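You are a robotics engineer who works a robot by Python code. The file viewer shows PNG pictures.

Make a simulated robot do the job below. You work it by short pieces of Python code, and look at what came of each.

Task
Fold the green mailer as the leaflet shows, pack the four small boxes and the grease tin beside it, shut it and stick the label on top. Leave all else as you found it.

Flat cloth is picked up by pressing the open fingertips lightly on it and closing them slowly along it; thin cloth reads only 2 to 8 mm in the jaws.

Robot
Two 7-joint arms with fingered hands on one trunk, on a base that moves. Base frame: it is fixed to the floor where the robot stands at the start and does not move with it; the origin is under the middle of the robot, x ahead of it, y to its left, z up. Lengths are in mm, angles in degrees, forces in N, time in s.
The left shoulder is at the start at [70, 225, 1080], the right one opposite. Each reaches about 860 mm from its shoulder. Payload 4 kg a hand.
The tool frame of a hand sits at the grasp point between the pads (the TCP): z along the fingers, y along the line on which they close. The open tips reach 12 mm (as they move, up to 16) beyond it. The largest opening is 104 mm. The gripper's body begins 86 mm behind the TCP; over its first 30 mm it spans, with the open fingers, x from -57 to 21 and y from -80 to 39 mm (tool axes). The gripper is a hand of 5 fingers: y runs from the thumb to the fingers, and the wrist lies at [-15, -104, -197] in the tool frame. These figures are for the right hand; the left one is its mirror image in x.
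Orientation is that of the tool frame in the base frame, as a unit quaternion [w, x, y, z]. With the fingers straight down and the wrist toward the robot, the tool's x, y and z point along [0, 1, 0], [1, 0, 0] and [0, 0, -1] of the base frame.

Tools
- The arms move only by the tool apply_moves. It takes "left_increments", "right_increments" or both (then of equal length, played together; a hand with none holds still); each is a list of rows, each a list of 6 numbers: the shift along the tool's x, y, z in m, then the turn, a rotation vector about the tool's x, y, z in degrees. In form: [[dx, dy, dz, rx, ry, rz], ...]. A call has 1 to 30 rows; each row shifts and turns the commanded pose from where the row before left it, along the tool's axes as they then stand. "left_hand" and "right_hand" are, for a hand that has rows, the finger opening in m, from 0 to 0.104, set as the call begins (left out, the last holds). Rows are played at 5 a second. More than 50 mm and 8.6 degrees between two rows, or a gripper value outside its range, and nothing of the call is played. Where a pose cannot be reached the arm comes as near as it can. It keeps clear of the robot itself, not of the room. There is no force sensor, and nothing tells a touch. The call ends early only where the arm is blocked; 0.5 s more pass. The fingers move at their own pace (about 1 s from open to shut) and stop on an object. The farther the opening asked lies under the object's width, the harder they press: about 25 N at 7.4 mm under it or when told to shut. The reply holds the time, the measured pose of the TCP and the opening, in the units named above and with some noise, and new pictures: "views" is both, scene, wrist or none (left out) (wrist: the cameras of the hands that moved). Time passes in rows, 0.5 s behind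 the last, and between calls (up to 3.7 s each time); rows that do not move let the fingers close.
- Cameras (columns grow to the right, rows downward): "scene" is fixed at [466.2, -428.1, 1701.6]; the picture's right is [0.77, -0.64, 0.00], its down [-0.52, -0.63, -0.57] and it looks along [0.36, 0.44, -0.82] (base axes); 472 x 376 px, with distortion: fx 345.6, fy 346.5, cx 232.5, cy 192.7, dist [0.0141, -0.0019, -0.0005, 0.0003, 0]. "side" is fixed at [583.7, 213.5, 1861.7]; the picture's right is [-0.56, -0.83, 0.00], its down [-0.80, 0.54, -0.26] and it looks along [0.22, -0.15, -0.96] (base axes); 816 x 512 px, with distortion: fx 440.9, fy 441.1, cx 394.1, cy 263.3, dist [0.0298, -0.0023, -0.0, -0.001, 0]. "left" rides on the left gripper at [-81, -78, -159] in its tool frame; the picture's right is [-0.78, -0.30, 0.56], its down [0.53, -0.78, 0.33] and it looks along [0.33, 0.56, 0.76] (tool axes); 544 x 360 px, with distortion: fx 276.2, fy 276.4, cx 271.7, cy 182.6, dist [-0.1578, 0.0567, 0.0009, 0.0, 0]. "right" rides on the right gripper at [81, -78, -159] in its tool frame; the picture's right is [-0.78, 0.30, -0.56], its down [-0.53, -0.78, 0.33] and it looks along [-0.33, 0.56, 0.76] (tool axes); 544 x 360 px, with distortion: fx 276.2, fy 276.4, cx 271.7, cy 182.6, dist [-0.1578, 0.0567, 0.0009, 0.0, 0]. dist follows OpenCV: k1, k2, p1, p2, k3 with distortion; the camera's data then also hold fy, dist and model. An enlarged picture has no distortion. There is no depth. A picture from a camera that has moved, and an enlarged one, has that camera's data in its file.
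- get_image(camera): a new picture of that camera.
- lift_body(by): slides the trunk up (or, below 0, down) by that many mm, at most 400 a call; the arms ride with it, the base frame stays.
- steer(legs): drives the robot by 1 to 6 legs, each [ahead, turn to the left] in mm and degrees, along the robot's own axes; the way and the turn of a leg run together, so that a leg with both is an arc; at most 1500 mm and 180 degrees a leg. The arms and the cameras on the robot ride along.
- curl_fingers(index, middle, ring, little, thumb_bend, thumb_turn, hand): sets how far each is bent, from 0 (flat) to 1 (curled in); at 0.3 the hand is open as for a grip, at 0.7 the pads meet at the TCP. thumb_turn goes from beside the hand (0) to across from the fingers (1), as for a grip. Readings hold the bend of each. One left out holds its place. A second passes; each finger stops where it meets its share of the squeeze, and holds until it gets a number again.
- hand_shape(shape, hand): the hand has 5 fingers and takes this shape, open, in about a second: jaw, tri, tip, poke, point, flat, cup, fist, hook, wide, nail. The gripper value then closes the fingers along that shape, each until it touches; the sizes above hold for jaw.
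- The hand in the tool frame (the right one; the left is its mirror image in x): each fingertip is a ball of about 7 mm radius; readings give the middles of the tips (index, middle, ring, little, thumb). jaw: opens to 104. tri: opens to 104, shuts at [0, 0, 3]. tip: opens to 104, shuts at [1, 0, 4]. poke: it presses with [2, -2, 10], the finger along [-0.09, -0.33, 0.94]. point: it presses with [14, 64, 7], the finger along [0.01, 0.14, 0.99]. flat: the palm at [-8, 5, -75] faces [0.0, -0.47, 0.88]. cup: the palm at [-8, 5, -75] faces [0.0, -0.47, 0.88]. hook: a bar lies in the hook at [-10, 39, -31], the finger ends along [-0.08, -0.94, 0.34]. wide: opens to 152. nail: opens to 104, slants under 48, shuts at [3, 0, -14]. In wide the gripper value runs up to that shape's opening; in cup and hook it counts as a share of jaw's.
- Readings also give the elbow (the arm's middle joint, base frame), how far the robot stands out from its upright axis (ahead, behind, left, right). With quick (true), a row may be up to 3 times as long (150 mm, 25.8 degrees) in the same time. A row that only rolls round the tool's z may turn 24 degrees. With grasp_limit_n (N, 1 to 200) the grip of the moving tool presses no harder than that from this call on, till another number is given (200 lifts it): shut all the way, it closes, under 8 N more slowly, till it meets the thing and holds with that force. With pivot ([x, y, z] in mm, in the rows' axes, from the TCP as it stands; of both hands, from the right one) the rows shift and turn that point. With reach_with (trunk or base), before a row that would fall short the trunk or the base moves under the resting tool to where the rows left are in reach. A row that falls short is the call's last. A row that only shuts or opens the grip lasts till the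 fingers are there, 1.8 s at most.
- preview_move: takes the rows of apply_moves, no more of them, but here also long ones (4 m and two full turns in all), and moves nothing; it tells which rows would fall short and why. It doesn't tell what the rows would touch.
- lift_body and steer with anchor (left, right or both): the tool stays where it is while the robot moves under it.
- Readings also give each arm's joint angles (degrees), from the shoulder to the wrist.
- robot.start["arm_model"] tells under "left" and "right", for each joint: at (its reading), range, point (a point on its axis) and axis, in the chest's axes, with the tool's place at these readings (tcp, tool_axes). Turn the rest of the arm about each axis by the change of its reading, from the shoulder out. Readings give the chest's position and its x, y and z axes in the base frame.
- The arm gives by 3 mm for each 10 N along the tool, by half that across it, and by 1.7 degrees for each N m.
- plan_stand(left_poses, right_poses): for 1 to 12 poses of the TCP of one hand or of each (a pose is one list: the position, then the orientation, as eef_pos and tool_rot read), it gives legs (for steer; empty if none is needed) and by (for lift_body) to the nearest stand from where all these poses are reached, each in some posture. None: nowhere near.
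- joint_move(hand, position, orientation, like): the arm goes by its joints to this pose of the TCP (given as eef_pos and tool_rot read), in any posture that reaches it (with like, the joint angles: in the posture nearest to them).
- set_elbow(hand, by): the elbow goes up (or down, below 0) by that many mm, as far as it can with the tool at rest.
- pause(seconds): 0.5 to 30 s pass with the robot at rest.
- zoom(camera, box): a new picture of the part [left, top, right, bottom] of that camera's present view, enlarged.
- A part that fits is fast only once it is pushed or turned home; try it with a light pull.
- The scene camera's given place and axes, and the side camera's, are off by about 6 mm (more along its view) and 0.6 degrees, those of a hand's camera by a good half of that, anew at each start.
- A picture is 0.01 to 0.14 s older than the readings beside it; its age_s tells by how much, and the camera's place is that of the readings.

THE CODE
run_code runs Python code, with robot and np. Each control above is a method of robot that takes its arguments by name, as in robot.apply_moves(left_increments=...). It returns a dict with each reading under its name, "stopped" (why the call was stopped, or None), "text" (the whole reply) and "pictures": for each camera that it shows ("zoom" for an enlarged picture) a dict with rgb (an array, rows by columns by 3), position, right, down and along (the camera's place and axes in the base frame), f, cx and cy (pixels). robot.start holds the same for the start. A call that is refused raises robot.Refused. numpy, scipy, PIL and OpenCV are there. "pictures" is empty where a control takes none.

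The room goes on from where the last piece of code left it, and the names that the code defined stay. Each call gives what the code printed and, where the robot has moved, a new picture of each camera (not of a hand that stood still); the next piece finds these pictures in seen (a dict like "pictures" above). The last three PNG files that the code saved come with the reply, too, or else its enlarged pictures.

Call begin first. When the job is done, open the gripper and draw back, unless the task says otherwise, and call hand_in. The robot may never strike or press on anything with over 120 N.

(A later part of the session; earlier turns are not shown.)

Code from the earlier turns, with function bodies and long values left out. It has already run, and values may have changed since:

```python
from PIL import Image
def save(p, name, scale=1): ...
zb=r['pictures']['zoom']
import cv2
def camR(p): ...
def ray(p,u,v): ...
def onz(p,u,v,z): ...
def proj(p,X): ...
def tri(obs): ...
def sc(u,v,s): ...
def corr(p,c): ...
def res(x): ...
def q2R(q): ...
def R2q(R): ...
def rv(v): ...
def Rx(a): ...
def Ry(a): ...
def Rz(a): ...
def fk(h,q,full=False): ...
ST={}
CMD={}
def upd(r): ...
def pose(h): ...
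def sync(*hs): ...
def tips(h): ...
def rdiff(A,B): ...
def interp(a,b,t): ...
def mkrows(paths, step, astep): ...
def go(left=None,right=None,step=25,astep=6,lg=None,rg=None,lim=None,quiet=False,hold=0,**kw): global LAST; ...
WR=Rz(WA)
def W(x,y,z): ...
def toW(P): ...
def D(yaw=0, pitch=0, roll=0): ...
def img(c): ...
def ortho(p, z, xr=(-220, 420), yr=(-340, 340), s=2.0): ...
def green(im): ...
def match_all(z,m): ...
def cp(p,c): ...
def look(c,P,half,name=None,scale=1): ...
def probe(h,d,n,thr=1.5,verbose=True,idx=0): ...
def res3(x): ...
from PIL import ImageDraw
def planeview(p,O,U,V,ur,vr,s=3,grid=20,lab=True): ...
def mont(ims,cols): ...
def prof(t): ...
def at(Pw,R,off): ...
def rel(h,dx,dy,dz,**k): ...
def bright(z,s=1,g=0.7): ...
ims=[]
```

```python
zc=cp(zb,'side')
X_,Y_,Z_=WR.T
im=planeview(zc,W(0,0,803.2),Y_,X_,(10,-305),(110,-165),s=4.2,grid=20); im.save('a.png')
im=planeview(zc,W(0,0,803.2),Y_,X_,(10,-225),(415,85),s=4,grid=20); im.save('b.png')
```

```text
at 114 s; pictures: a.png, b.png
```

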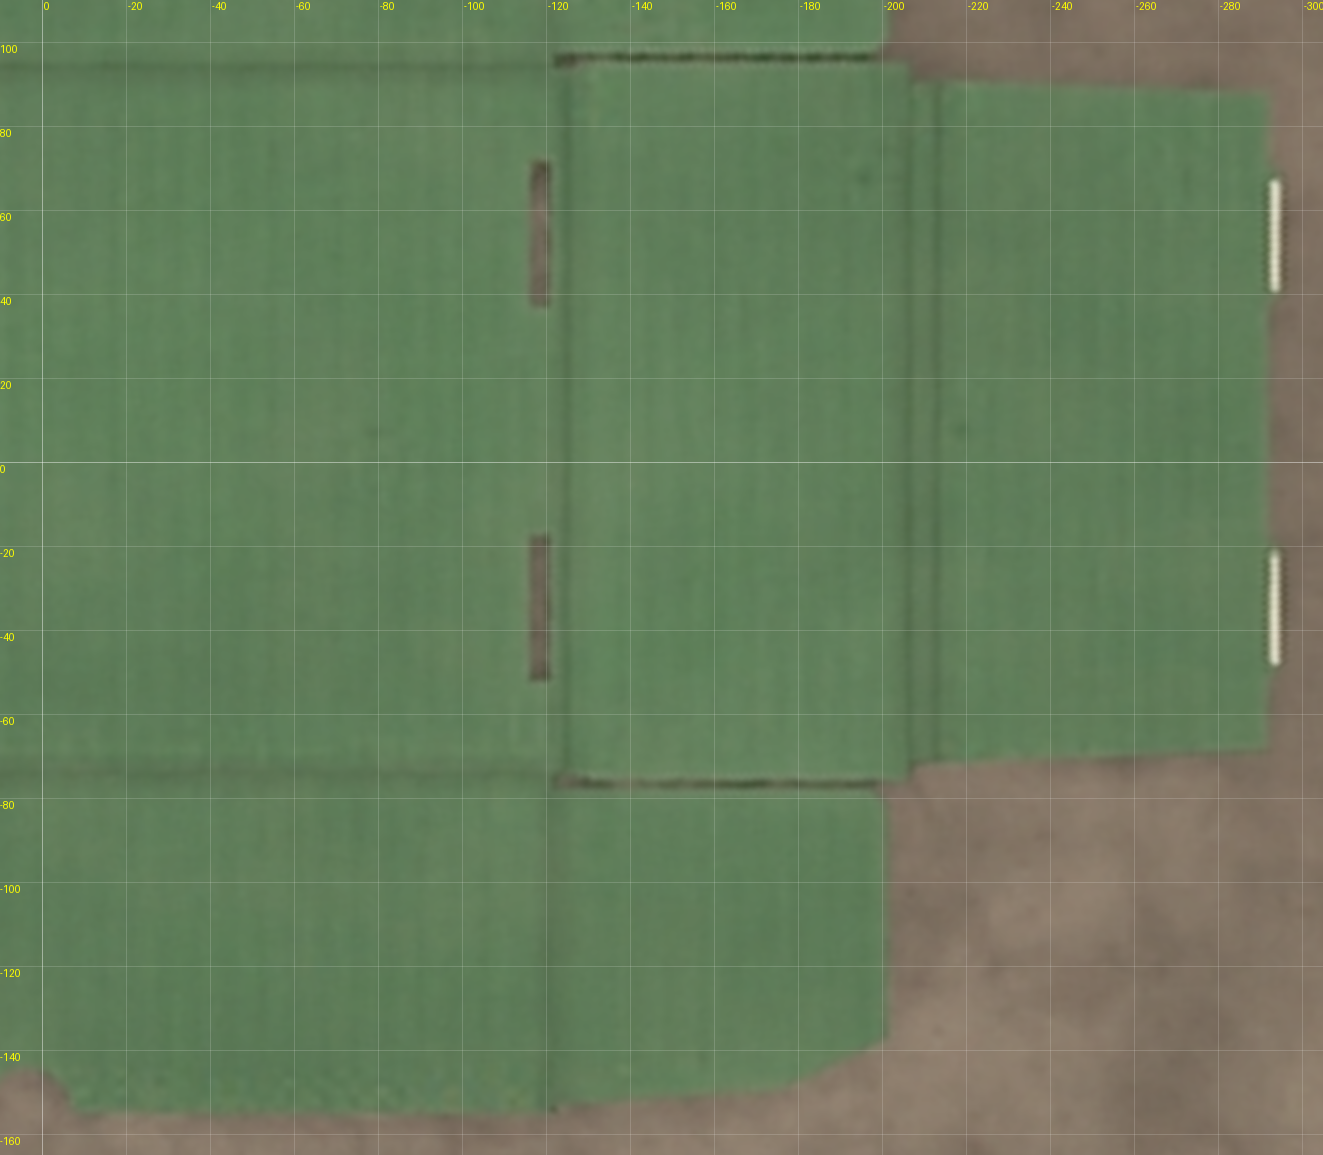

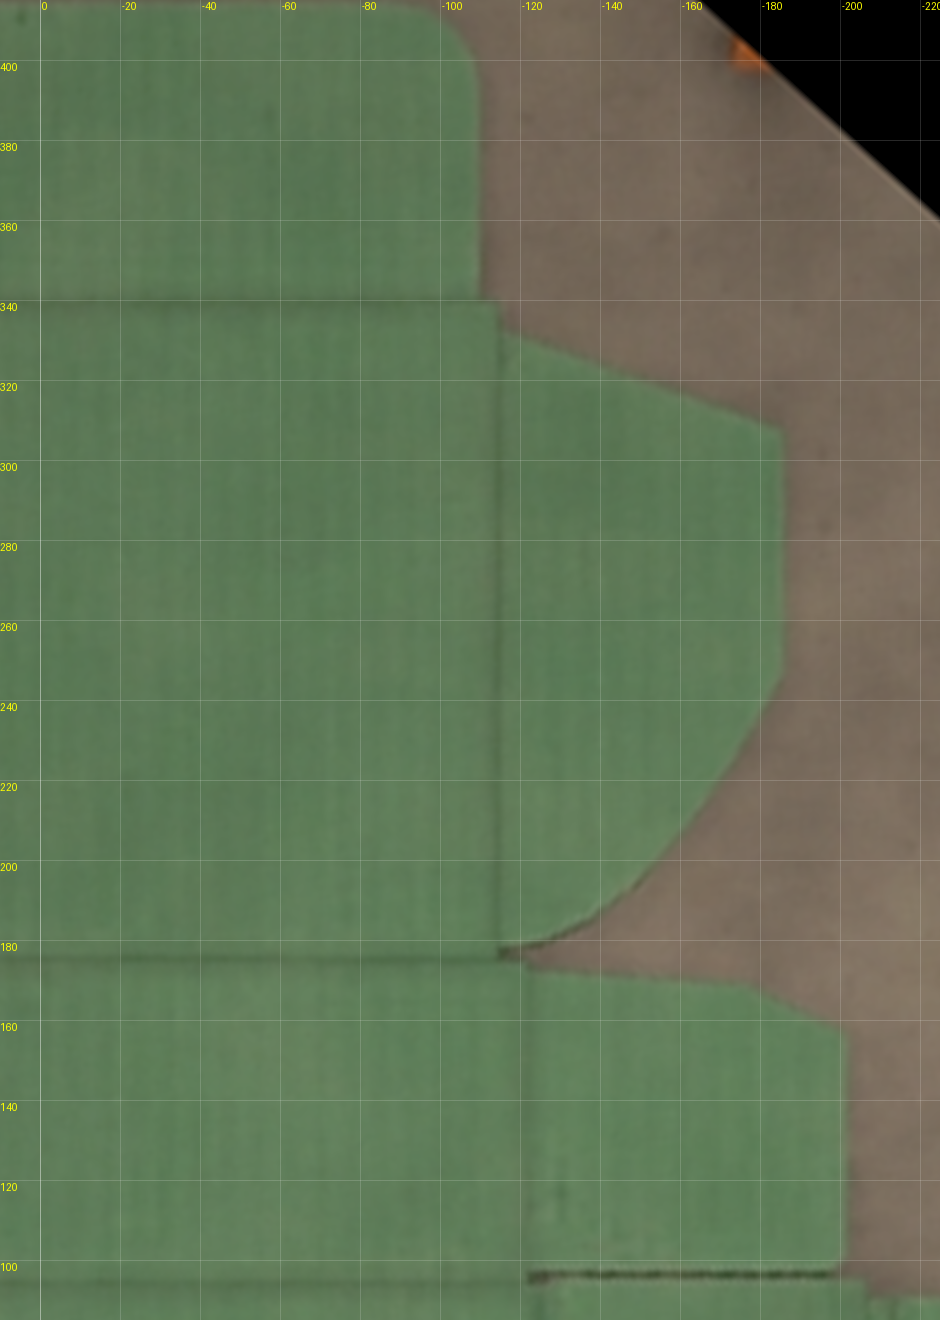

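```python
ZTAB=801.7
def mir(P): return [(x,-y) for x,y in P]
PAN={}  # name:(parent, hinge point, hinge axis (positive = fold up/in), polygon)
PAN['base']=(None,None,None,[(-84,-126.8),(84,-126.8),(84,126.8),(-84,126.8)])
PAN['F']=('base',(-84,0),(0,1),[(-84,-124),(-84,124),(-164.7,124),(-164.7,11),(-155,0),(-164.7,-11),(-164.7,-124)])
PAN['B']=('base',(84,0),(0,-1),[(84,-124),(84,124),(165.3,124),(165.3,-124)])
PAN['lid']=('B',(165.3,0),(0,-1),[(165.3,-116.5),(165.3,116.5),(329.5,116.5),(329.5,-116.5)])
PAN['T']=('lid',(329.5,0),(0,-1),[(329.5,-112),(329.5,112),(385,112),(398,106),(404.5,93),(404.5,-93),(398,-106),(385,-112)])
for s,n in((1,'L'),(-1,'R')):
    m=(lambda P:P) if s>0 else mir
    PAN['eF'+n]=('F',(0,124*s),(s,0),m([(-87.5,124),(-87.5,203.3),(-147.5,203.3),(-158.5,179),(-163,124)]))
    PAN['eB'+n]=('B',(0,124*s),(s,0),m([(87.5,124),(87.5,203.3),(147.5,203.3),(158.5,179),(163,124)]))
    PAN['d'+n]=('lid',(0,116.5*s),(s,0),m([(168,116.5),(170,129),(176,141),(184,151),(205,168),(236,188),(297,188),(323,116.5)]))
    PAN['S'+n]=('base',(0,126.8*s),(s,0),m([(-85.5,126.8),(85.5,126.8),(85.5,208.5),(-85.5,208.5)]))
    PAN['P'+n]=('S'+n,(0,208.5*s),(s,0),m([(-81.5,208.5),(81.5,208.5),(81.5,215.5),(-81.5,215.5)]))
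    PAN['I'+n]=('P'+n,(0,215.5*s),(s,0),m([(-81.5,215.5),(81.5,215.5),(78,294),(57.5,294),(57.5,296.7),(31,296.7),(31,294),(-31,294),(-31,296.7),(-57.5,296.7),(-57.5,294),(-78,294)]))
BX=dict(x=10,y=2,a=0,z=0,pit=0,rol=0); BX.update({k:0 for k in PAN if k!='base'})
def bframe(b=None):
    b=b or BX; return W(b['x'],b['y'],803.0+b['z']),WR@Rz(b['a'])@Ry(b['pit'])@Rx(b['rol'])
def frames(b=None):
    b=b or BX; T={}
    for k,(par,hp,ax,poly) in PAN.items():
        if par is None: T[k]=bframe(b); continue
        t,R=T[par]; Rl=rv(np.array([*ax,0.])*b[k]); h=np.array([*hp,0.]); T[k]=(t+R@(h-Rl@h),R@Rl)
    return T
def pp(k,x,y,n=0,b=None):
    t,R=frames(b)[k]; return t+R@np.array([x,y,n],float)
def polys(b=None):
    T=frames(b); return {k:T[k][0]+np.c_[np.array(v[3],float),np.zeros(len(v[3]))]@T[k][1].T for k,v in PAN.items()}
def Bp(x,y,z):
    t,R=bframe(dict(BX,z=0,pit=0,rol=0)); return t+R@np.array([x,y,z],float)
def toB(P):
    t,R=bframe(dict(BX,z=0,pit=0,rol=0)); return (np.array(P)-t)@R
def DB(yaw=0,pitch=0,roll=0): return D(yaw+BX['a'],pitch,roll)
def overlay(p,s=1.5,b=None,g=0.75,marks=None,draw=True):
    im=bright(p,s,g); d=ImageDraw.Draw(im,'RGBA')
    if draw:
      for k,P in polys(b).items():
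        if ((P-p['position'])@p['along']).min()<10: continue
        uv=(proj(p,P)+.5)*s-.5; d.line([tuple(a) for a in uv]+[tuple(uv[0])],fill=(255,60,255,150),width=1)
    for P in (marks if marks is not None else []):
        u,v=(proj(p,P)[0]+.5)*s-.5; d.ellipse([u-3,v-3,u+3,v+3],outline=(255,255,0,255))
    return im
def classes(p):
    im=cv2.GaussianBlur(np.asarray(p['rgb']).astype('f4'),(0,0),0.7); r,g,b=im[...,0],im[...,1],im[...,2]
    gr=(g-r)/(g+r+1); card=(gr>0.12)&(g>b*1.15)&(g>25); bg=((gr<-0.015)&(r>55)&(r>b*1.08))|((gr>0.02)&(gr<0.11)&(g>90))
    return card,bg
def silfit(pics,keys,b=None,iters=3):
    b=dict(b or BX); data=[]
    for p in pics:
        card,bg=classes(p); data.append((p,(bg.astype('f4')-card.astype('f4'))))
    def cost(v):
        bb=dict(b); bb.update(zip(keys,v)); PL=polys(bb); c=0
        for p,w in data:
            M=np.zeros(w.shape,'uint8')
            for P in PL.values(): cv2.fillPoly(M,[np.round(proj(p,P)*16).astype('i4')],255,cv2.LINE_AA,4)
            c+=float((w*M).sum())/255
        return c
    v=np.array([b[k] for k in keys],float); best=cost(v)
    st=np.array([4 if k in 'xyz' else 1.5 if k in('a','pit','rol') else 8 for k in keys],float)
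    for it in range(60):
        imp=False
        for i in range(len(v)):
            for sg in(1,-1):
                while True:
                    u=v.copy();u[i]+=sg*st[i];c=cost(u)
                    if c<best-1e-6: v,best,imp=u,c,True
                    else: break
        if not imp:
            st/=2
            if st.max()<0.3: break
    b.update({k:round(float(a),2) for k,a in zip(keys,v)}); print({k:b[k] for k in keys}); return b
def two(half=300,c=(100,0,20)):
    return [look('side',Bp(*c),half),look('scene',Bp(*c),half)]
pics=two(); BX=silfit(pics,['x','y','a'])
overlay(pics[0],1.6).save('a.png'); overlay(pics[1],2.4).save('b.png')
```

```text
{'x': 21.0, 'y': 5.0, 'a': 1.12}
at 114 s; pictures: a.png, b.png
```

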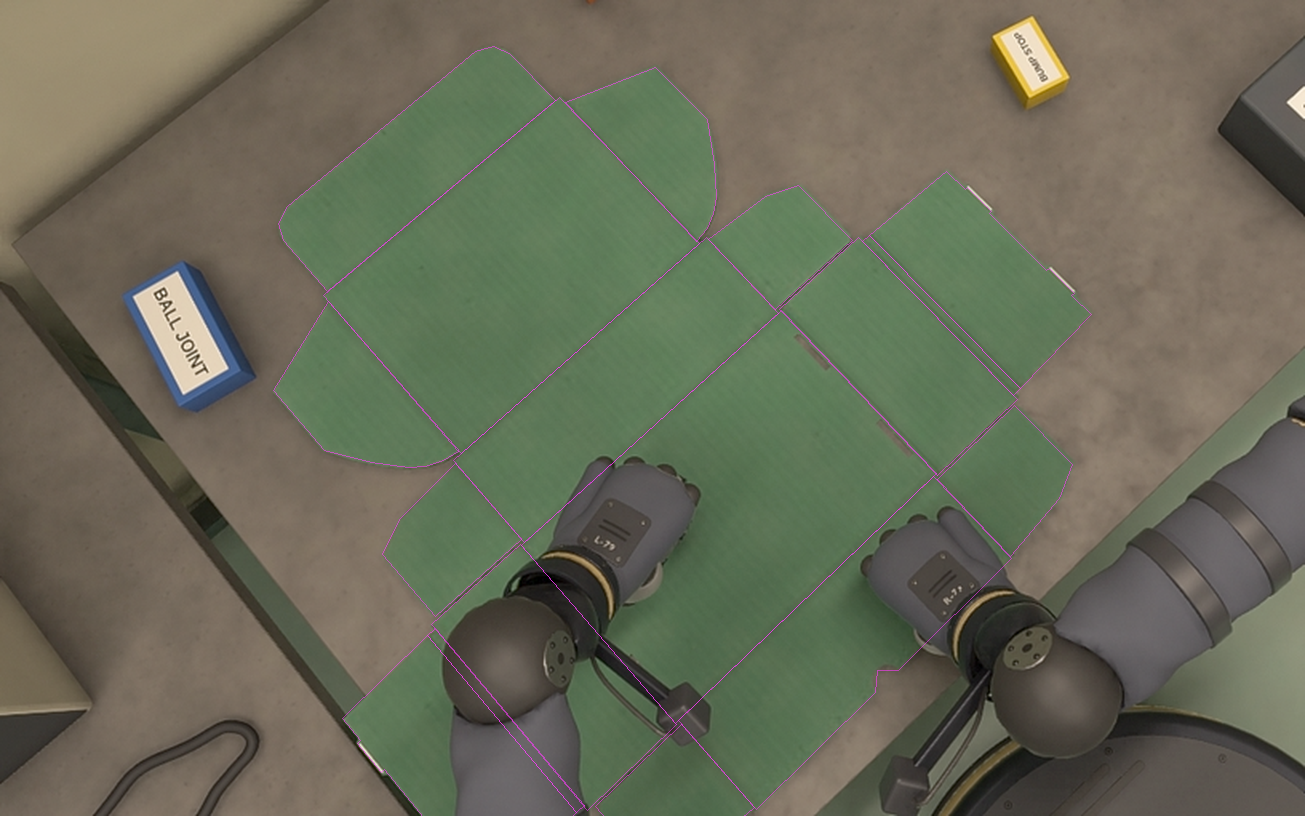

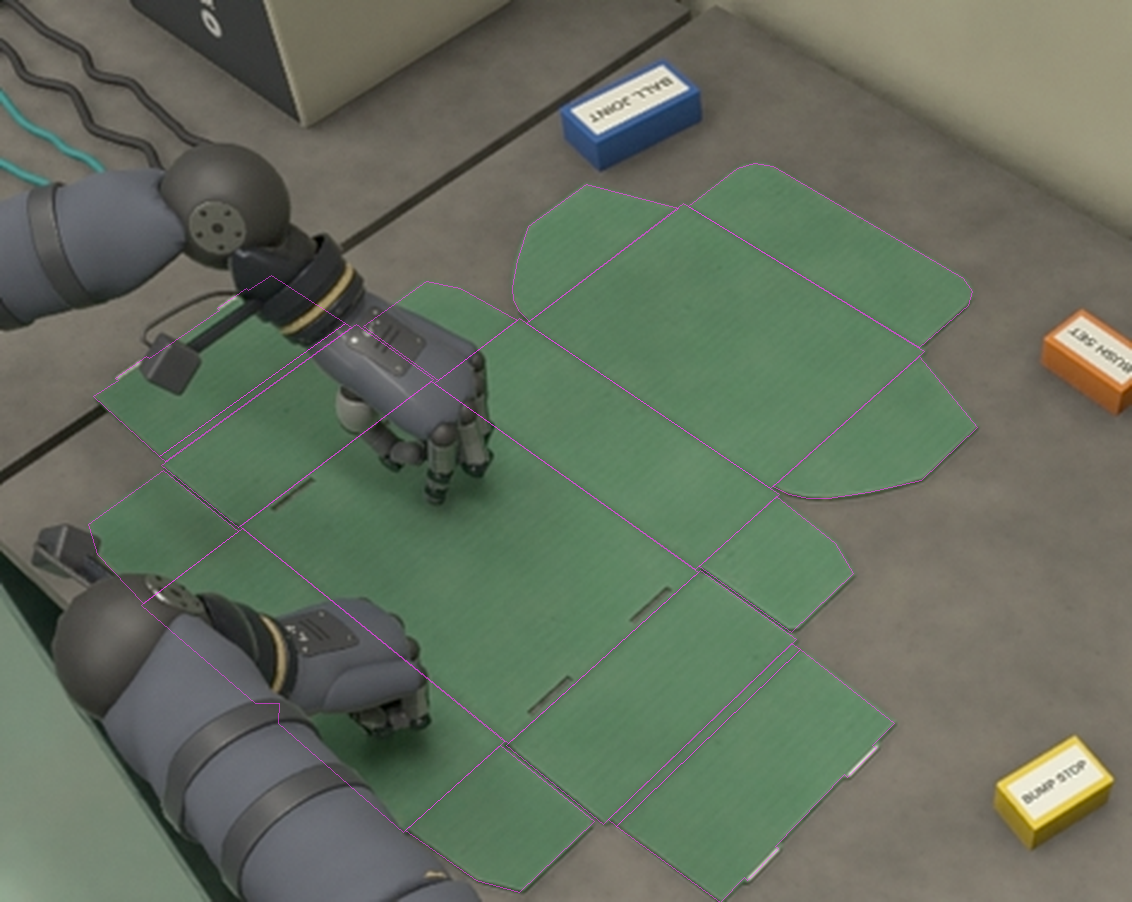

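```python
rel('right',-20,0,50,quiet=True); rel('left',0,0,40,quiet=True)
upd(robot.hand_shape(shape='jaw',hand='left'))
go(left=(Bp(25,25,40),DB(-80)),lg=104,hold=2)
upd(robot.hand_shape(shape='nail',hand='right'))
for g in (80,70,60,52,44):
    go(rg=g,hold=3,quiet=True); print(g,ST['right_fingertips'][0],ST['right_fingertips'][4],ST['right_bend'])
go(left=(Bp(25,25,16),DB(-80)),step=8)
probe('left',[0,0,-2],7,thr=4,idx=1); print(toB(tips('left')),ST['left_fingertips'])
```

```text
left pos [741.8 267.5 842.5] err [-0.8 -0.3 -0.5] rot [-0.1 -0.2  0.1] q [54, 17, -48, 67, 73, -73, -47] gap 102.8
80 [0.2, 47.3, 4.0] [0.7, -47.5, 3.4] [0.39, 0.93, 0.95, 0.96, 0.4, 0.98]
70 [0.6, 41.7, 3.4] [-0.5, -43.9, 2.4] [0.43, 0.93, 0.95, 0.96, 0.44, 1.0]
60 [-0.5, 37.1, -5.1] [0.1, -37.3, -6.2] [0.51, 0.93, 0.95, 0.96, 0.38, 1.0]
52 [0.3, 33.0, -10.6] [-0.4, -34.5, -12.3] [0.56, 0.93, 0.95, 0.96, 0.38, 1.0]
44 [0.4, 29.5, -14.0] [1.4, -29.1, -15.1] [0.62, 0.93, 0.95, 0.96, 0.41, 1.0]
left pos [743.5 269.  817.7] err [ 0.9  1.2 -1.3] rot [-0.1 -0.2  0.1] q [52, 16, -49, 64, 73, -71, -49] gap 102.8
0 cmd [ 45.5  30.5 817. ] tcp [ 46.7  30.8 816.9] tip [ 68.7 -24.5 813. ] lag 1.2 [11.0, 58.5, 3.9]
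1 cmd [ 45.5  30.5 815. ] tcp [ 45.   30.8 814.1] tip [ 67.  -24.6 810.2] lag 0.4 [11.0, 58.5, 3.9]
2 cmd [ 45.5  30.5 813. ] tcp [ 44.6  31.  814.9] tip [ 66.6 -24.3 811.1] lag 3.3 [11.0, 58.5, 3.9]
3 cmd [ 45.5  30.5 811. ] tcp [ 44.8  31.  814.4] tip [ 67.  -24.3 811. ] lag 5.2 [11.0, 58.5, 3.9]
[[ 28.5 -31.5   8.6]
 [ 45.4 -30.2   8. ]
 [ 62.2 -28.9  11.9]
 [ 76.  -19.5  29.3]
 [ 14.1  84.1   9. ]] [[-5.8, 56.9, 3.3], [11.0, 58.5, 3.9], [27.8, 60.2, 0.0], [43.0, 53.5, -17.4], [0.2, -59.5, 1.9]]
at 128 s; pictures: scene, right, left, side
```

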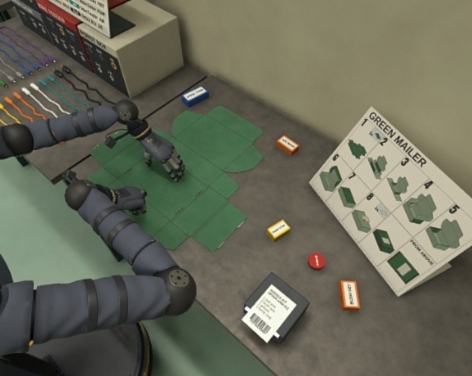

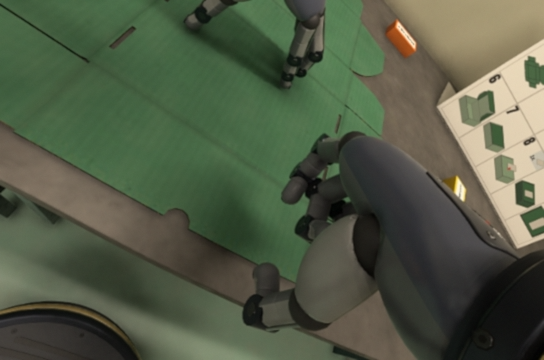

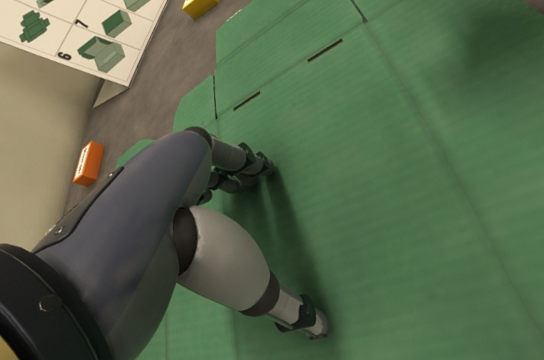

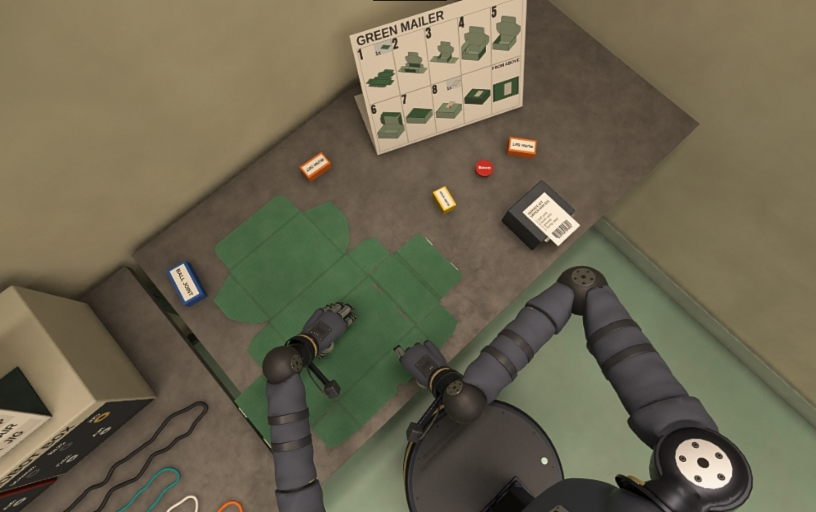

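```python
rel('left',0,0,-3,quiet=True)
go(rg=55,hold=4,quiet=True); upd(robot.curl_fingers(index=0.95,hand='right')); upd(robot.pause(seconds=.5))
TH=np.array(ST['right_fingertips'][4]); print(TH)
go(right=at(Bp(-178,-28,30),DB(0,0),TH),step=15,quiet=True)
go(right=at(Bp(-178,-28,11),DB(0,0),TH),step=6)
probe('right',[0,0,-1.5],12,thr=1.8,idx=4)
ims=[]
for i in range(6):
    rel('right',2.5,0,0,quiet=True,hold=1)
    print(toB(CMD['right'][0]),toB(pose('right')[0]),toB(tips('right')[4]),ST['right_fingertips'][4])
    ims.append(bright(look('right',tips('right')[4],28),.9))
mont(ims,3).save('a.png')
```

```text
[ -0.4 -35.2  -9.8]
right pos [586.1 187.7 803.9] err [ 0.3 -0.5 -0.3] rot [ 0.1 -0.1 -0. ] q [56, 25, -90, 115, 20, -89, 88] gap 31.3
0 cmd [-121.2  -25.4  802.7] tcp [-121.   -24.6  802.5] tip [-156.2  -25.7  812.4] lag 0.1 [-0.4, -35.2, -9.8]
1 cmd [-121.2  -25.4  801.2] tcp [-121.1  -25.6  799.9] tip [-156.3  -26.7  809.8] lag -1.0 [-0.4, -35.2, -9.8]
2 cmd [-121.2  -25.4  799.7] tcp [-122.3  -26.1  798.8] tip [-157.5  -27.2  808.7] lag -0.6 [-0.4, -35.2, -9.8]
3 cmd [-121.2  -25.4  798.2] tcp [-122.   -25.8  798.3] tip [-157.1  -26.9  808.2] lag 0.4 [-0.4, -35.2, -9.8]
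4 cmd [-121.2  -25.4  796.7] tcp [-119.5  -25.4  798.8] tip [-154.7  -26.5  808.7] lag 2.4 [-0.4, -35.2, -9.8]
[-140.3  -27.6   -6.3] [-140.2  -26.7   -4. ] [-176.1  -26.9    6.1] [-0.1, -36.0, -9.9]
[-137.8  -27.7   -6.3] [-138.4  -27.5   -4.9] [-174.3  -27.7    5.2] [-0.1, -36.0, -9.9]
[-135.3  -27.7   -6.3] [-135.9  -27.7   -4.9] [-170.9  -28.3    5.7] [-0.5, -35.1, -10.4]
[-132.8  -27.8   -6.3] [-133.5  -27.6   -4.3] [-169.7  -27.7    6.1] [0.0, -36.2, -10.2]
[-130.3  -27.8   -6.3] [-132.1  -29.2   -3.3] [-169.   -28.7    5.7] [0.6, -37.0, -8.7]
[-127.8  -27.9   -6.3] [-129.6  -27.8   -3.3] [-167.7  -27.7    6.9] [0.1, -38.2, -9.9]
at 142 s; pictures: scene, right, left, side, a.png
```

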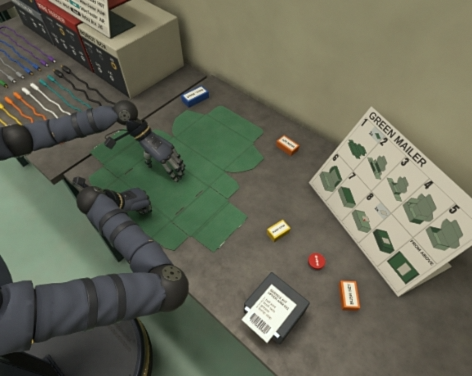

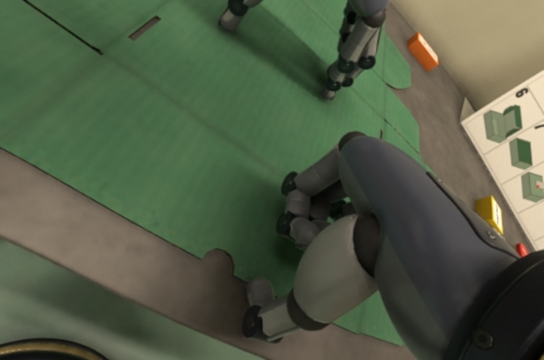

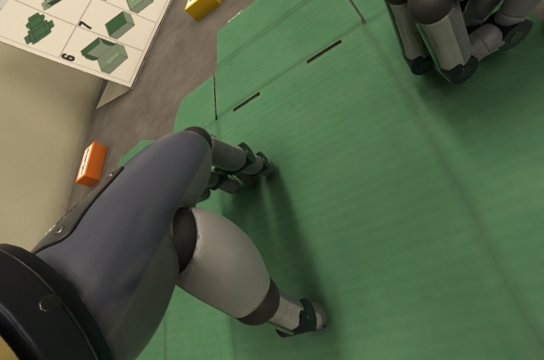

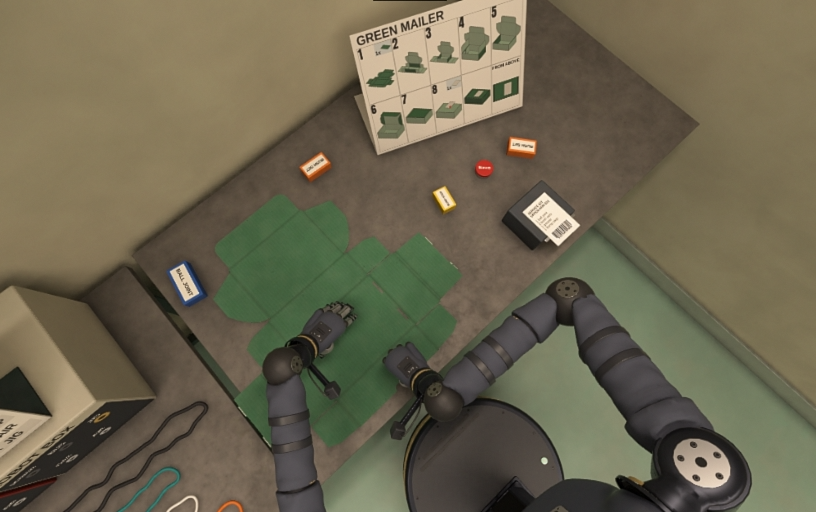

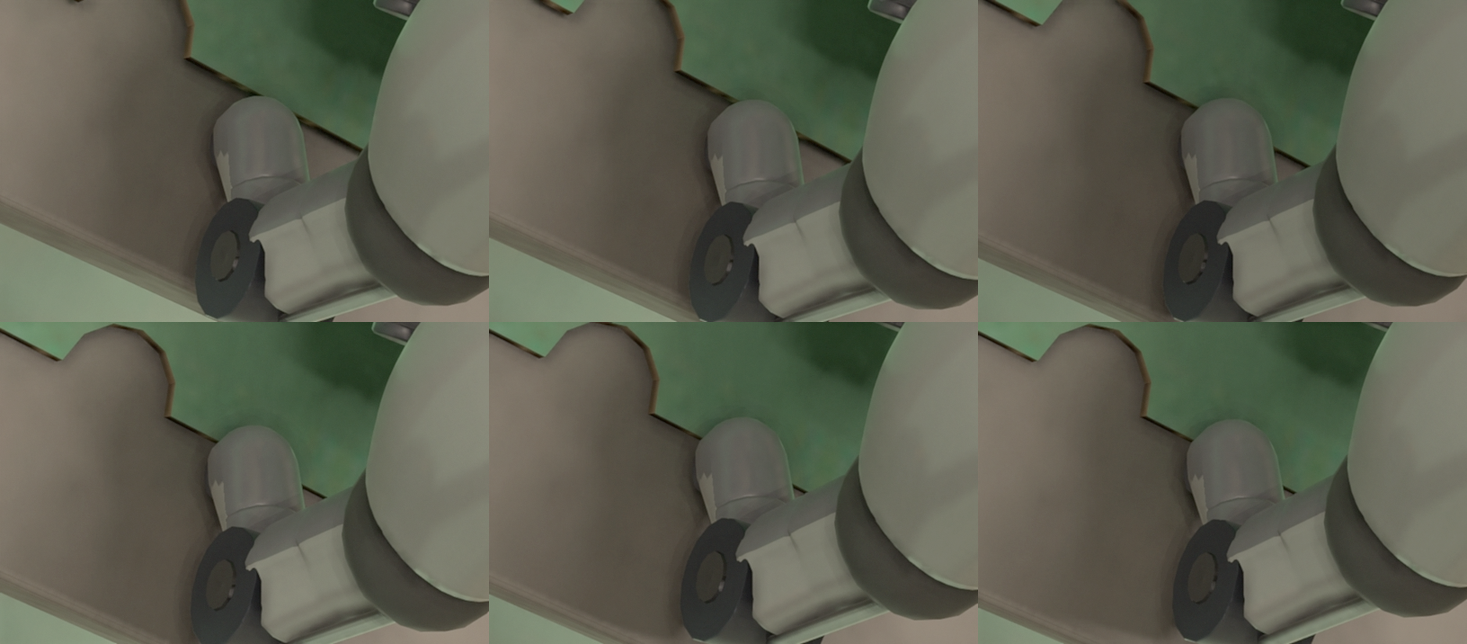

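```python
ims=[]
for i in range(6):
    rel('right',0.3,0,3,quiet=True,hold=1)
    print(toB(CMD['right'][0]),toB(pose('right')[0]),toB(tips('right')[4]),ST['right_fingertips'][4])
    ims.append(bright(look('right',tips('right')[4],28),.9))
mont(ims,3).save('a.png')
```

```text
[-127.5  -27.9   -3.3] [-128.4  -28.    -2.1] [-167.3  -28.     6.8] [0.0, -38.9, -8.6]
[-127.2  -27.9   -0.3] [-127.7  -28.1   -1.9] [-166.6  -28.1    6.8] [0.0, -38.9, -8.6]
[-126.9  -27.9    2.7] [-127.8  -29.2    1.4] [-165.8  -27.6   10.2] [1.6, -38.0, -8.7]
[-126.6  -27.9    5.7] [-127.4  -28.3    3.9] [-165.4  -26.7   12.6] [1.6, -38.0, -8.7]
[-126.3  -27.9    8.7] [-124.3  -28.8    8.1] [-160.2  -28.3   18. ] [0.4, -35.8, -10.1]
[-126.   -27.9   11.7] [-124.9  -29.    10.8] [-160.7  -28.5   20.8] [0.4, -35.8, -10.1]
at 148 s; pictures: scene, right, side, a.png
```

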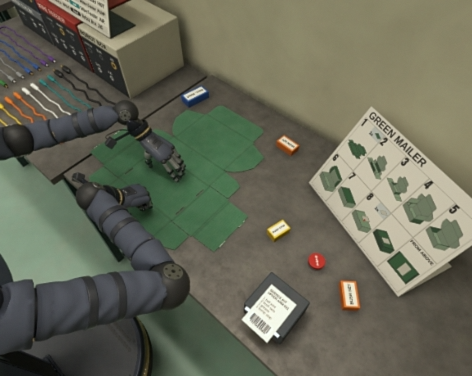

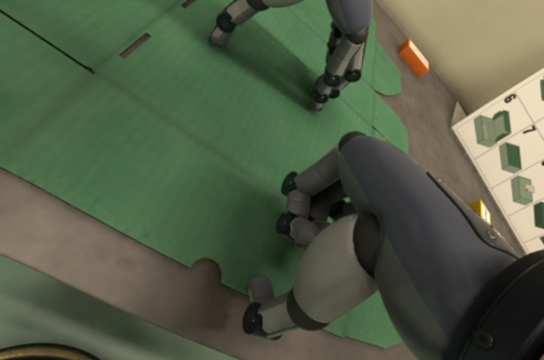

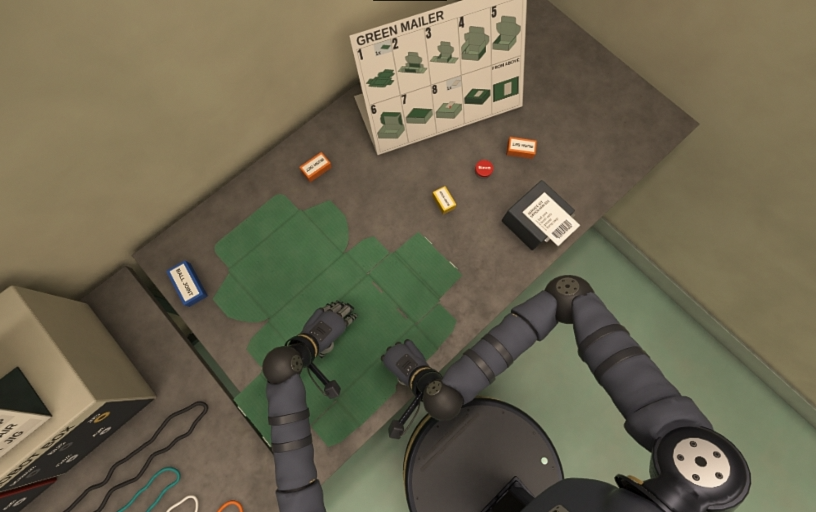

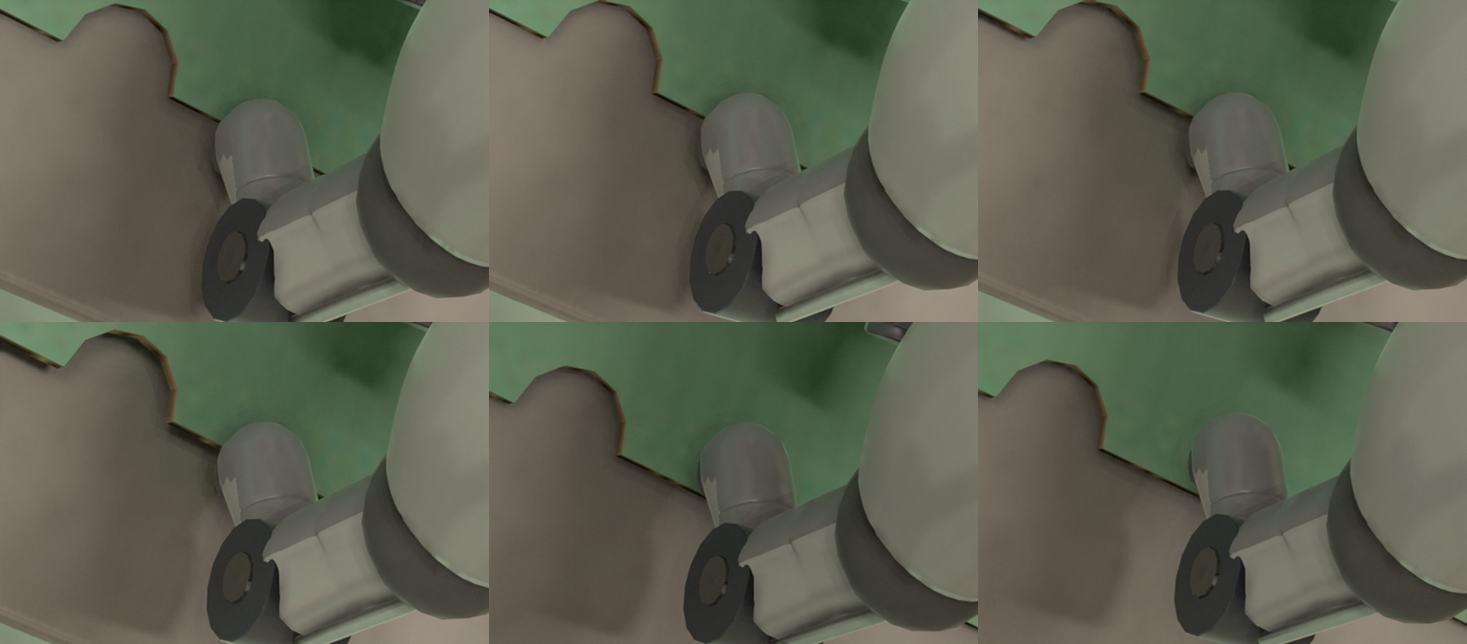

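```python
rel('right',-20,0,10,quiet=True)
upd(robot.hand_shape(shape='nail',hand='right'))
go(rg=44,hold=5,quiet=True); upd(robot.curl_fingers(index=0.95,hand='right')); upd(robot.pause(seconds=.5))
TH=np.array(ST['right_fingertips'][4]); print(TH)
go(right=at(Bp(-177,-28,11),DB(0,-3),TH),step=6)
probe('right',[0,0,-1.5],12,thr=2.2,idx=4)
ims=[]
for i in range(6):
    rel('right',2.5,0,0,quiet=True,hold=1)
    print(toB(CMD['right'][0]),toB(pose('right')[0]),toB(tips('right')[4]),ST['right_fingertips'][4])
    if i>2: ims.append(bright(look('right',tips('right')[4],28),.9))
for i in range(6):
    rel('right',0.5,0,3,quiet=True,hold=1)
    print(toB(CMD['right'][0]),toB(pose('right')[0]),toB(tips('right')[4]),ST['right_fingertips'][4])
    ims.append(bright(look('right',tips('right')[4],28),.9))
mont(ims,3).save('a.png')
```

```text
[  1.9 -30.1 -15.2]
right pos [582.7 184.3 796.7] err [ 1.4 -0.8 -0.5] rot [0.1 0.1 0.2] q [56, 25, -90, 114, 22, -89, 88] gap 23.8
0 cmd [-126.1  -27.8  795.7] tcp [-125.5  -27.5  795.4] tip [-154.7  -26.1  812.2] lag 0.2 [1.9, -30.1, -15.2]
1 cmd [-126.1  -27.8  794.2] tcp [-123.6  -27.2  794.4] tip [-152.9  -25.9  811.2] lag 0.7 [1.9, -30.1, -15.2]
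2 cmd [-126.1  -27.8  792.7] tcp [-123.5  -27.3  793.8] tip [-152.8  -26.   810.6] lag 1.6 [1.9, -30.1, -15.2]
3 cmd [-126.1  -27.8  791.2] tcp [-124.   -27.5  793.4] tip [-153.4  -26.1  810.1] lag 2.6 [1.9, -30.1, -15.2]
[-145.2  -29.9  -11.8] [-144.4  -30.7  -11. ] [-173.7  -28.7    5.7] [1.9, -30.1, -15.2]
[-142.7  -30.   -11.8] [-142.4  -30.5  -10.2] [-171.7  -28.5    6.5] [1.9, -30.1, -15.2]
[-140.2  -30.   -11.8] [-138.8  -29.1  -11.3] [-168.   -27.1    5.4] [1.9, -30.1, -15.2]
[-137.7  -30.1  -11.8] [-138.2  -30.    -9.8] [-168.4  -29.7    5.8] [0.2, -31.0, -14.0]
[-135.2  -30.1  -11.8] [-135.4  -30.2   -9.9] [-165.6  -30.1    5.7] [0.2, -31.0, -14.0]
[-132.7  -30.2  -11.8] [-132.5  -28.4  -10. ] [-163.8  -26.6    6. ] [1.8, -32.1, -14.3]
[-132.2  -30.2   -8.8] [-132.1  -29.6   -9.3] [-163.3  -27.7    6.7] [1.8, -32.1, -14.3]
[-131.7  -30.2   -5.8] [-132.1  -31.6   -6.4] [-163.4  -29.7    9.6] [1.8, -32.1, -14.3]
[-131.2  -30.2   -2.8] [-131.2  -31.7   -2.8] [-161.7  -29.3   12.9] [2.3, -31.3, -14.0]
[-130.7  -30.2    0.2] [-132.   -29.9   -0.4] [-162.9  -28.1   15.2] [1.7, -31.7, -13.9]
[-130.2  -30.2    3.2] [-129.6  -30.7    2.2] [-160.5  -28.9   17.8] [1.7, -31.7, -13.9]
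[-129.7  -30.3    6.2] [-128.5  -30.1    6. ] [-156.7  -29.2   22.9] [0.8, -29.0, -15.5]
at 167 s; pictures: scene, right, left, side, a.png
```

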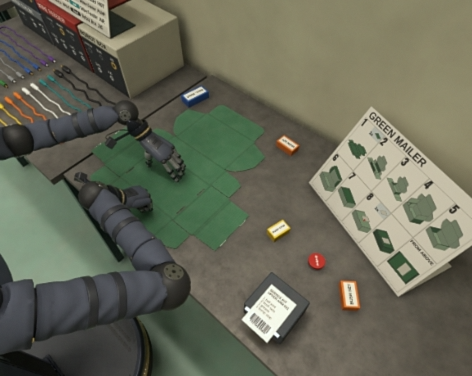

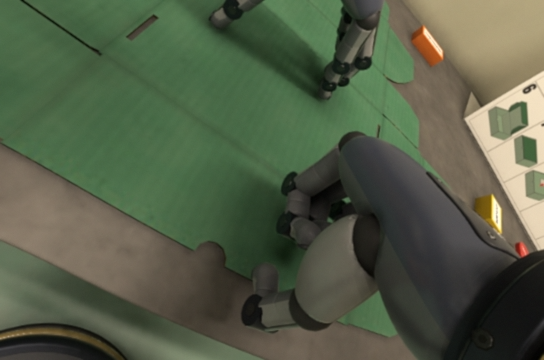

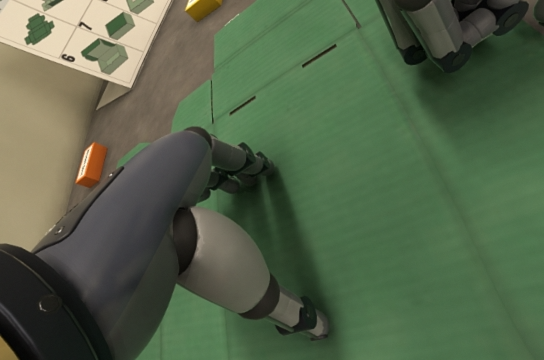

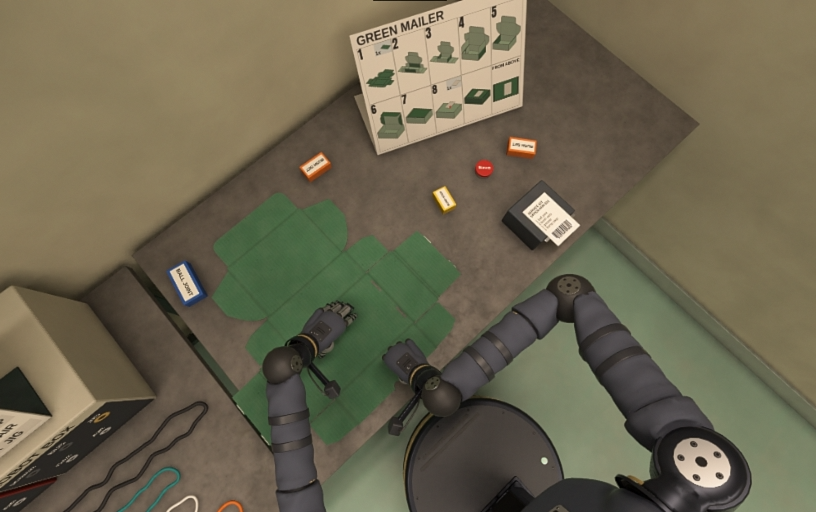

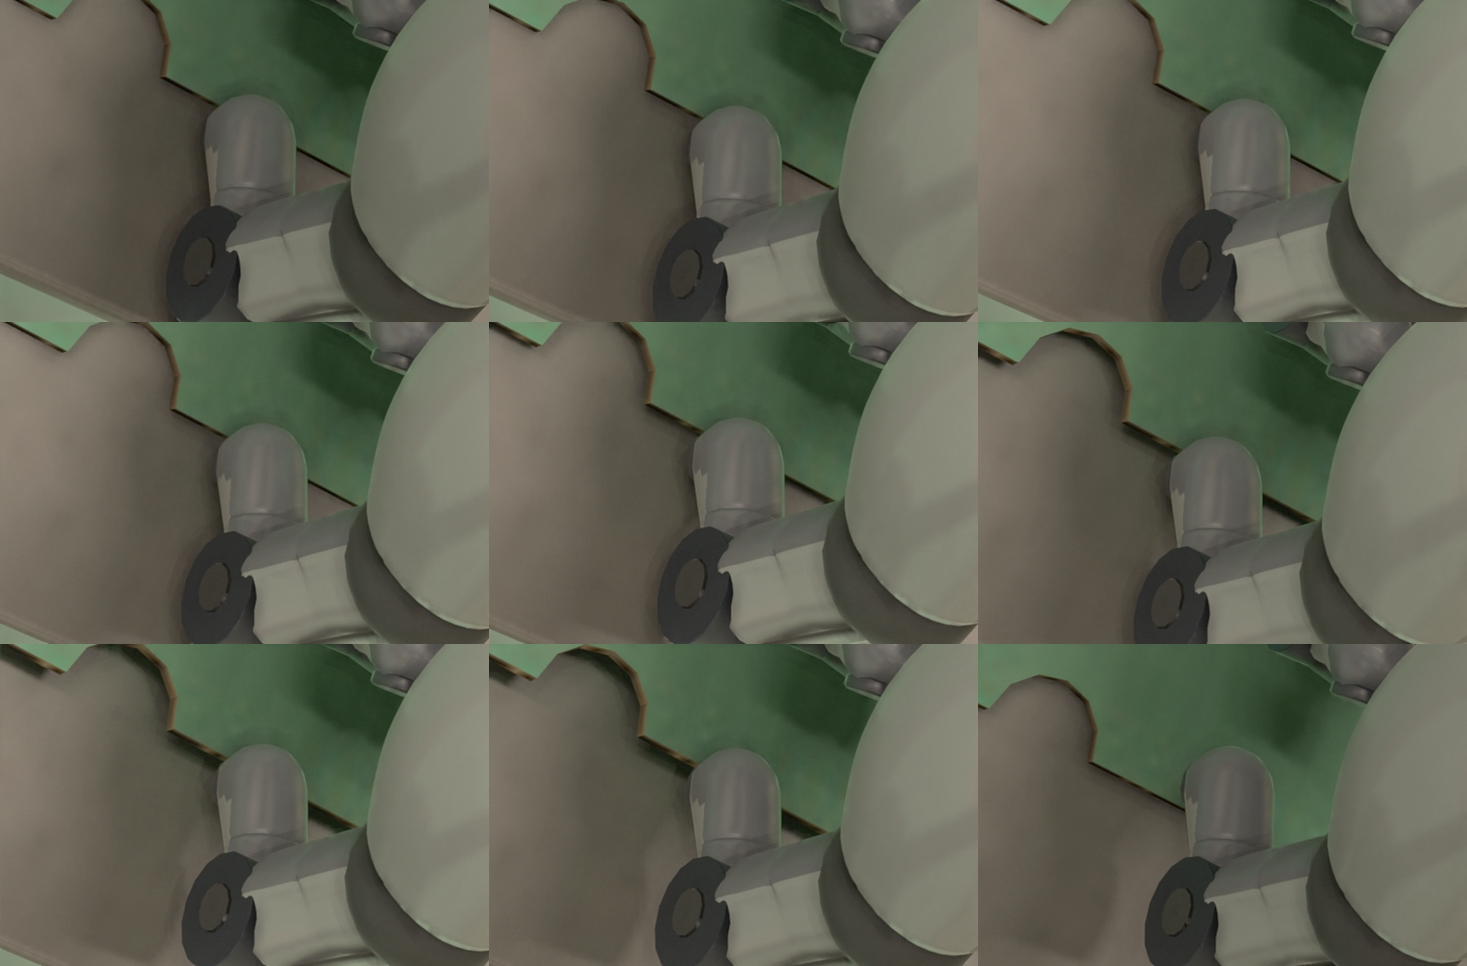

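```python
go(left=(CMD['left'][0]+[0,0,90],CMD['left'][1]),right=(CMD['right'][0]+[0,0,100],CMD['right'][1]),quiet=True)
upd(robot.hand_shape(shape='jaw',hand='right'))
upd(robot.steer(legs=[[-80,0]])); sync(); print(toW(ST['chest position']))
go(left=(W(-60,170,900),D(-30)),right=(W(-60,-170,900),D(30)),rg=104,lg=104)
pics=two(330); BX=silfit(pics,['x','y','a'])
im=planeview(cp(img('side'),'side'),W(0,0,ZTAB),Y_,X_,(560,-820),(520,-260),s=1,grid=50); im.save('a.png')
```

```text
[-647.    -2.1 1181.7]
left pos [619.5 390.3 897.4] err [ 1.7 -0.1 -2.6] rot [ 0.2 -0.3 -0.1] q [43, 38, -39, 100, 50, -74, 10] gap 97.1
right pos [668.   54.8 899.2] err [ 0.5  0.7 -0.8] rot [0.1 0.2 0.2] q [69, 47, -76, 99, 61, -56, 24] gap 96.3
{'x': 28.5, 'y': 5.0, 'a': 1.12}
at 174 s; pictures: scene, right, left, side, a.png
```

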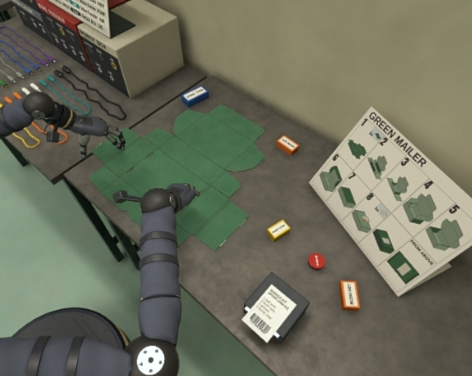

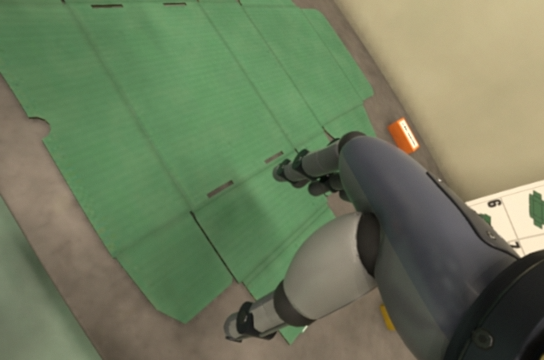

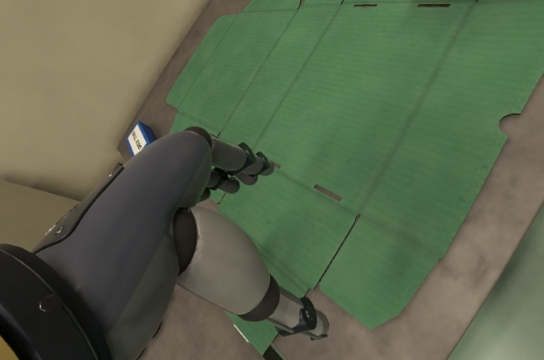

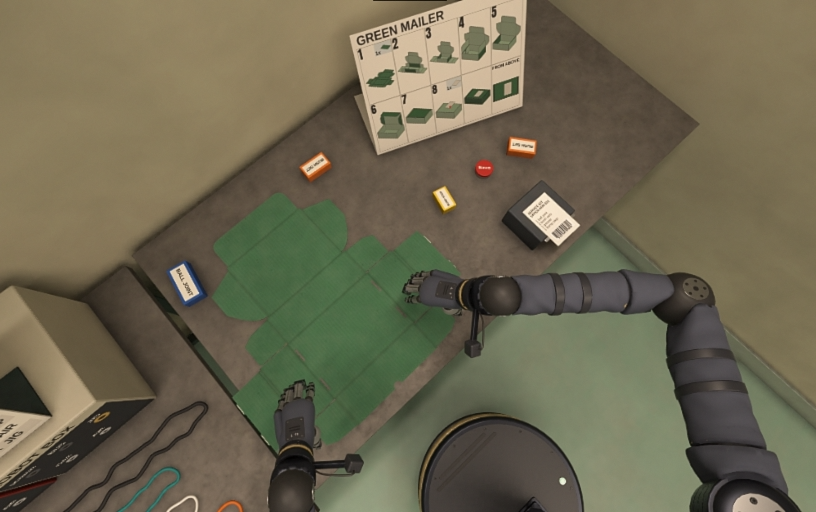

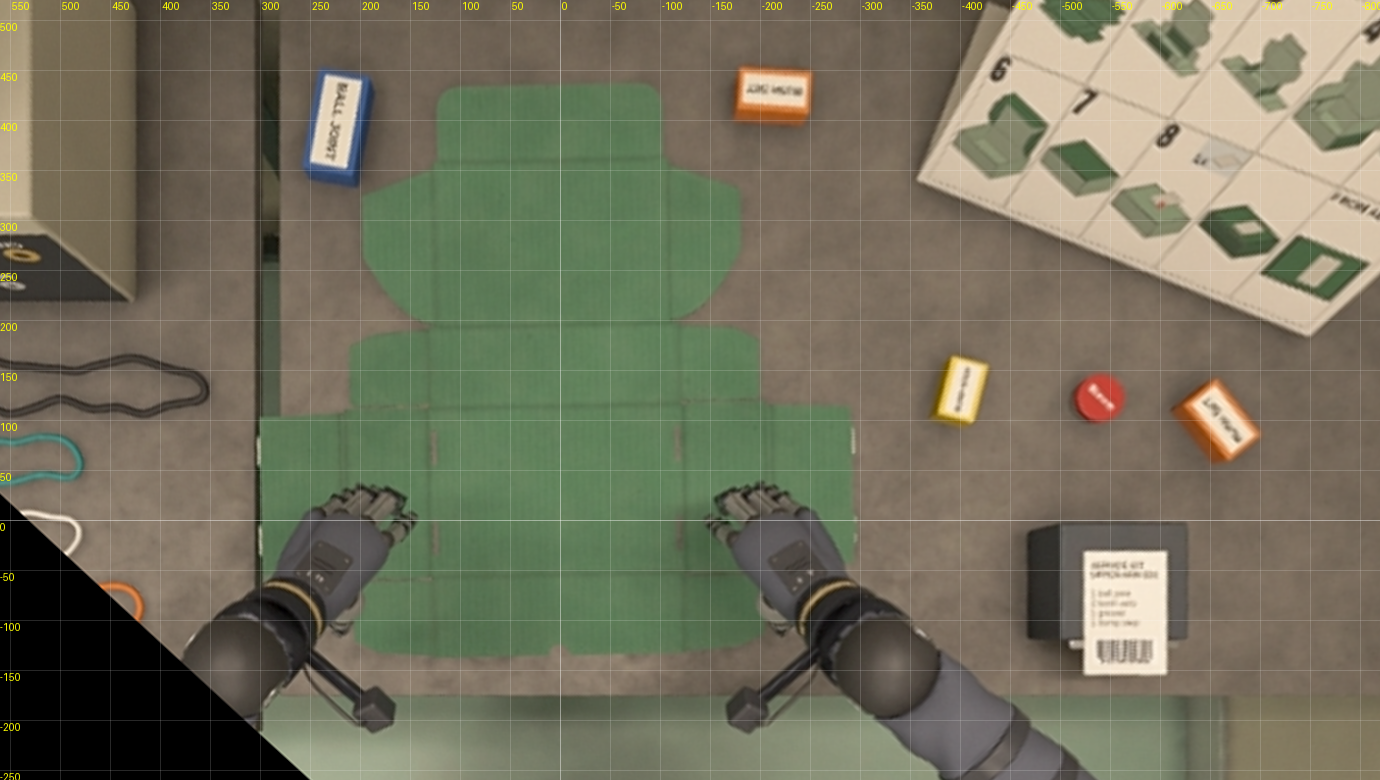

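```python
def recal(*hs,n=6):
    hs=hs or('left','right'); E={h:[] for h in hs}
    for i in range(n):
        d=np.array([0,0,3. if i%2==0 else -3.])
        go(**{h:(CMD[h][0]+d,CMD[h][1]) for h in hs},quiet=True,hold=1)
        for h in hs: E[h].append(np.r_[pose(h)[0]-CMD[h][0],rdiff(CMD[h][1],pose(h)[1])])
    for h in hs:
        e=np.mean(E[h],0); CMD[h]=(CMD[h][0]+e[:3],CMD[h][1]@rv(e[3:])); print('recal',h,e)
go(left=(Bp(45,115,35),DB(-20)),right=(Bp(45,-115,35),DB(20)),quiet=True); recal()
go(left=(Bp(45,115,8.5),DB(-20)),right=(Bp(45,-115,8.5),DB(20)),step=6,hold=1)
B0=dict(BX); BX.update(x=-112,y=-3,a=0)
go(left=(Bp(45,115,8.5),DB(-20)),right=(Bp(45,-115,8.5),DB(20)),step=8,hold=1)
go(left=(Bp(45,115,60),DB(-20)),right=(Bp(45,-115,60),DB(20)),step=8,quiet=True)
pics=two(330); BX=silfit(pics,['x','y','a'])
overlay(pics[0],1.3).save('a.png')
```

```text
recal left [ 2.8 -0.3 -2.2  0.2  0.1 -0.1]
recal right [-1.1  0.3 -1.8  0.3  0.1 -0. ]
left pos [754.9 362.5 812.7] err [0.1 1.5 1.2] rot [-0.6 -0.2 -0. ] q [52, 16, -44, 59, 37, -58, 8] gap 97.0
right pos [795.6 134.3 814.6] err [2.7 0.2 3.1] rot [-0.7 -0.3 -0.1] q [68, 18, -77, 53, 59, -45, 18] gap 96.2
left pos [619.8 333.6 815. ] err [0.4 1.6 3.5] rot [-1.1  0.1 -0.2] q [35, 29, -44, 98, 29, -69, 26] gap 97.3
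right pos [654.6 102.9 812.8] err [ 1.6 -1.6  1.3] rot [-0.8 -0.  -0. ] q [60, 38, -80, 97, 39, -56, 47] gap 96.3
{'x': 29.0, 'y': 5.0, 'a': 1.12}
at 190 s; pictures: scene, right, left, side, a.png
```

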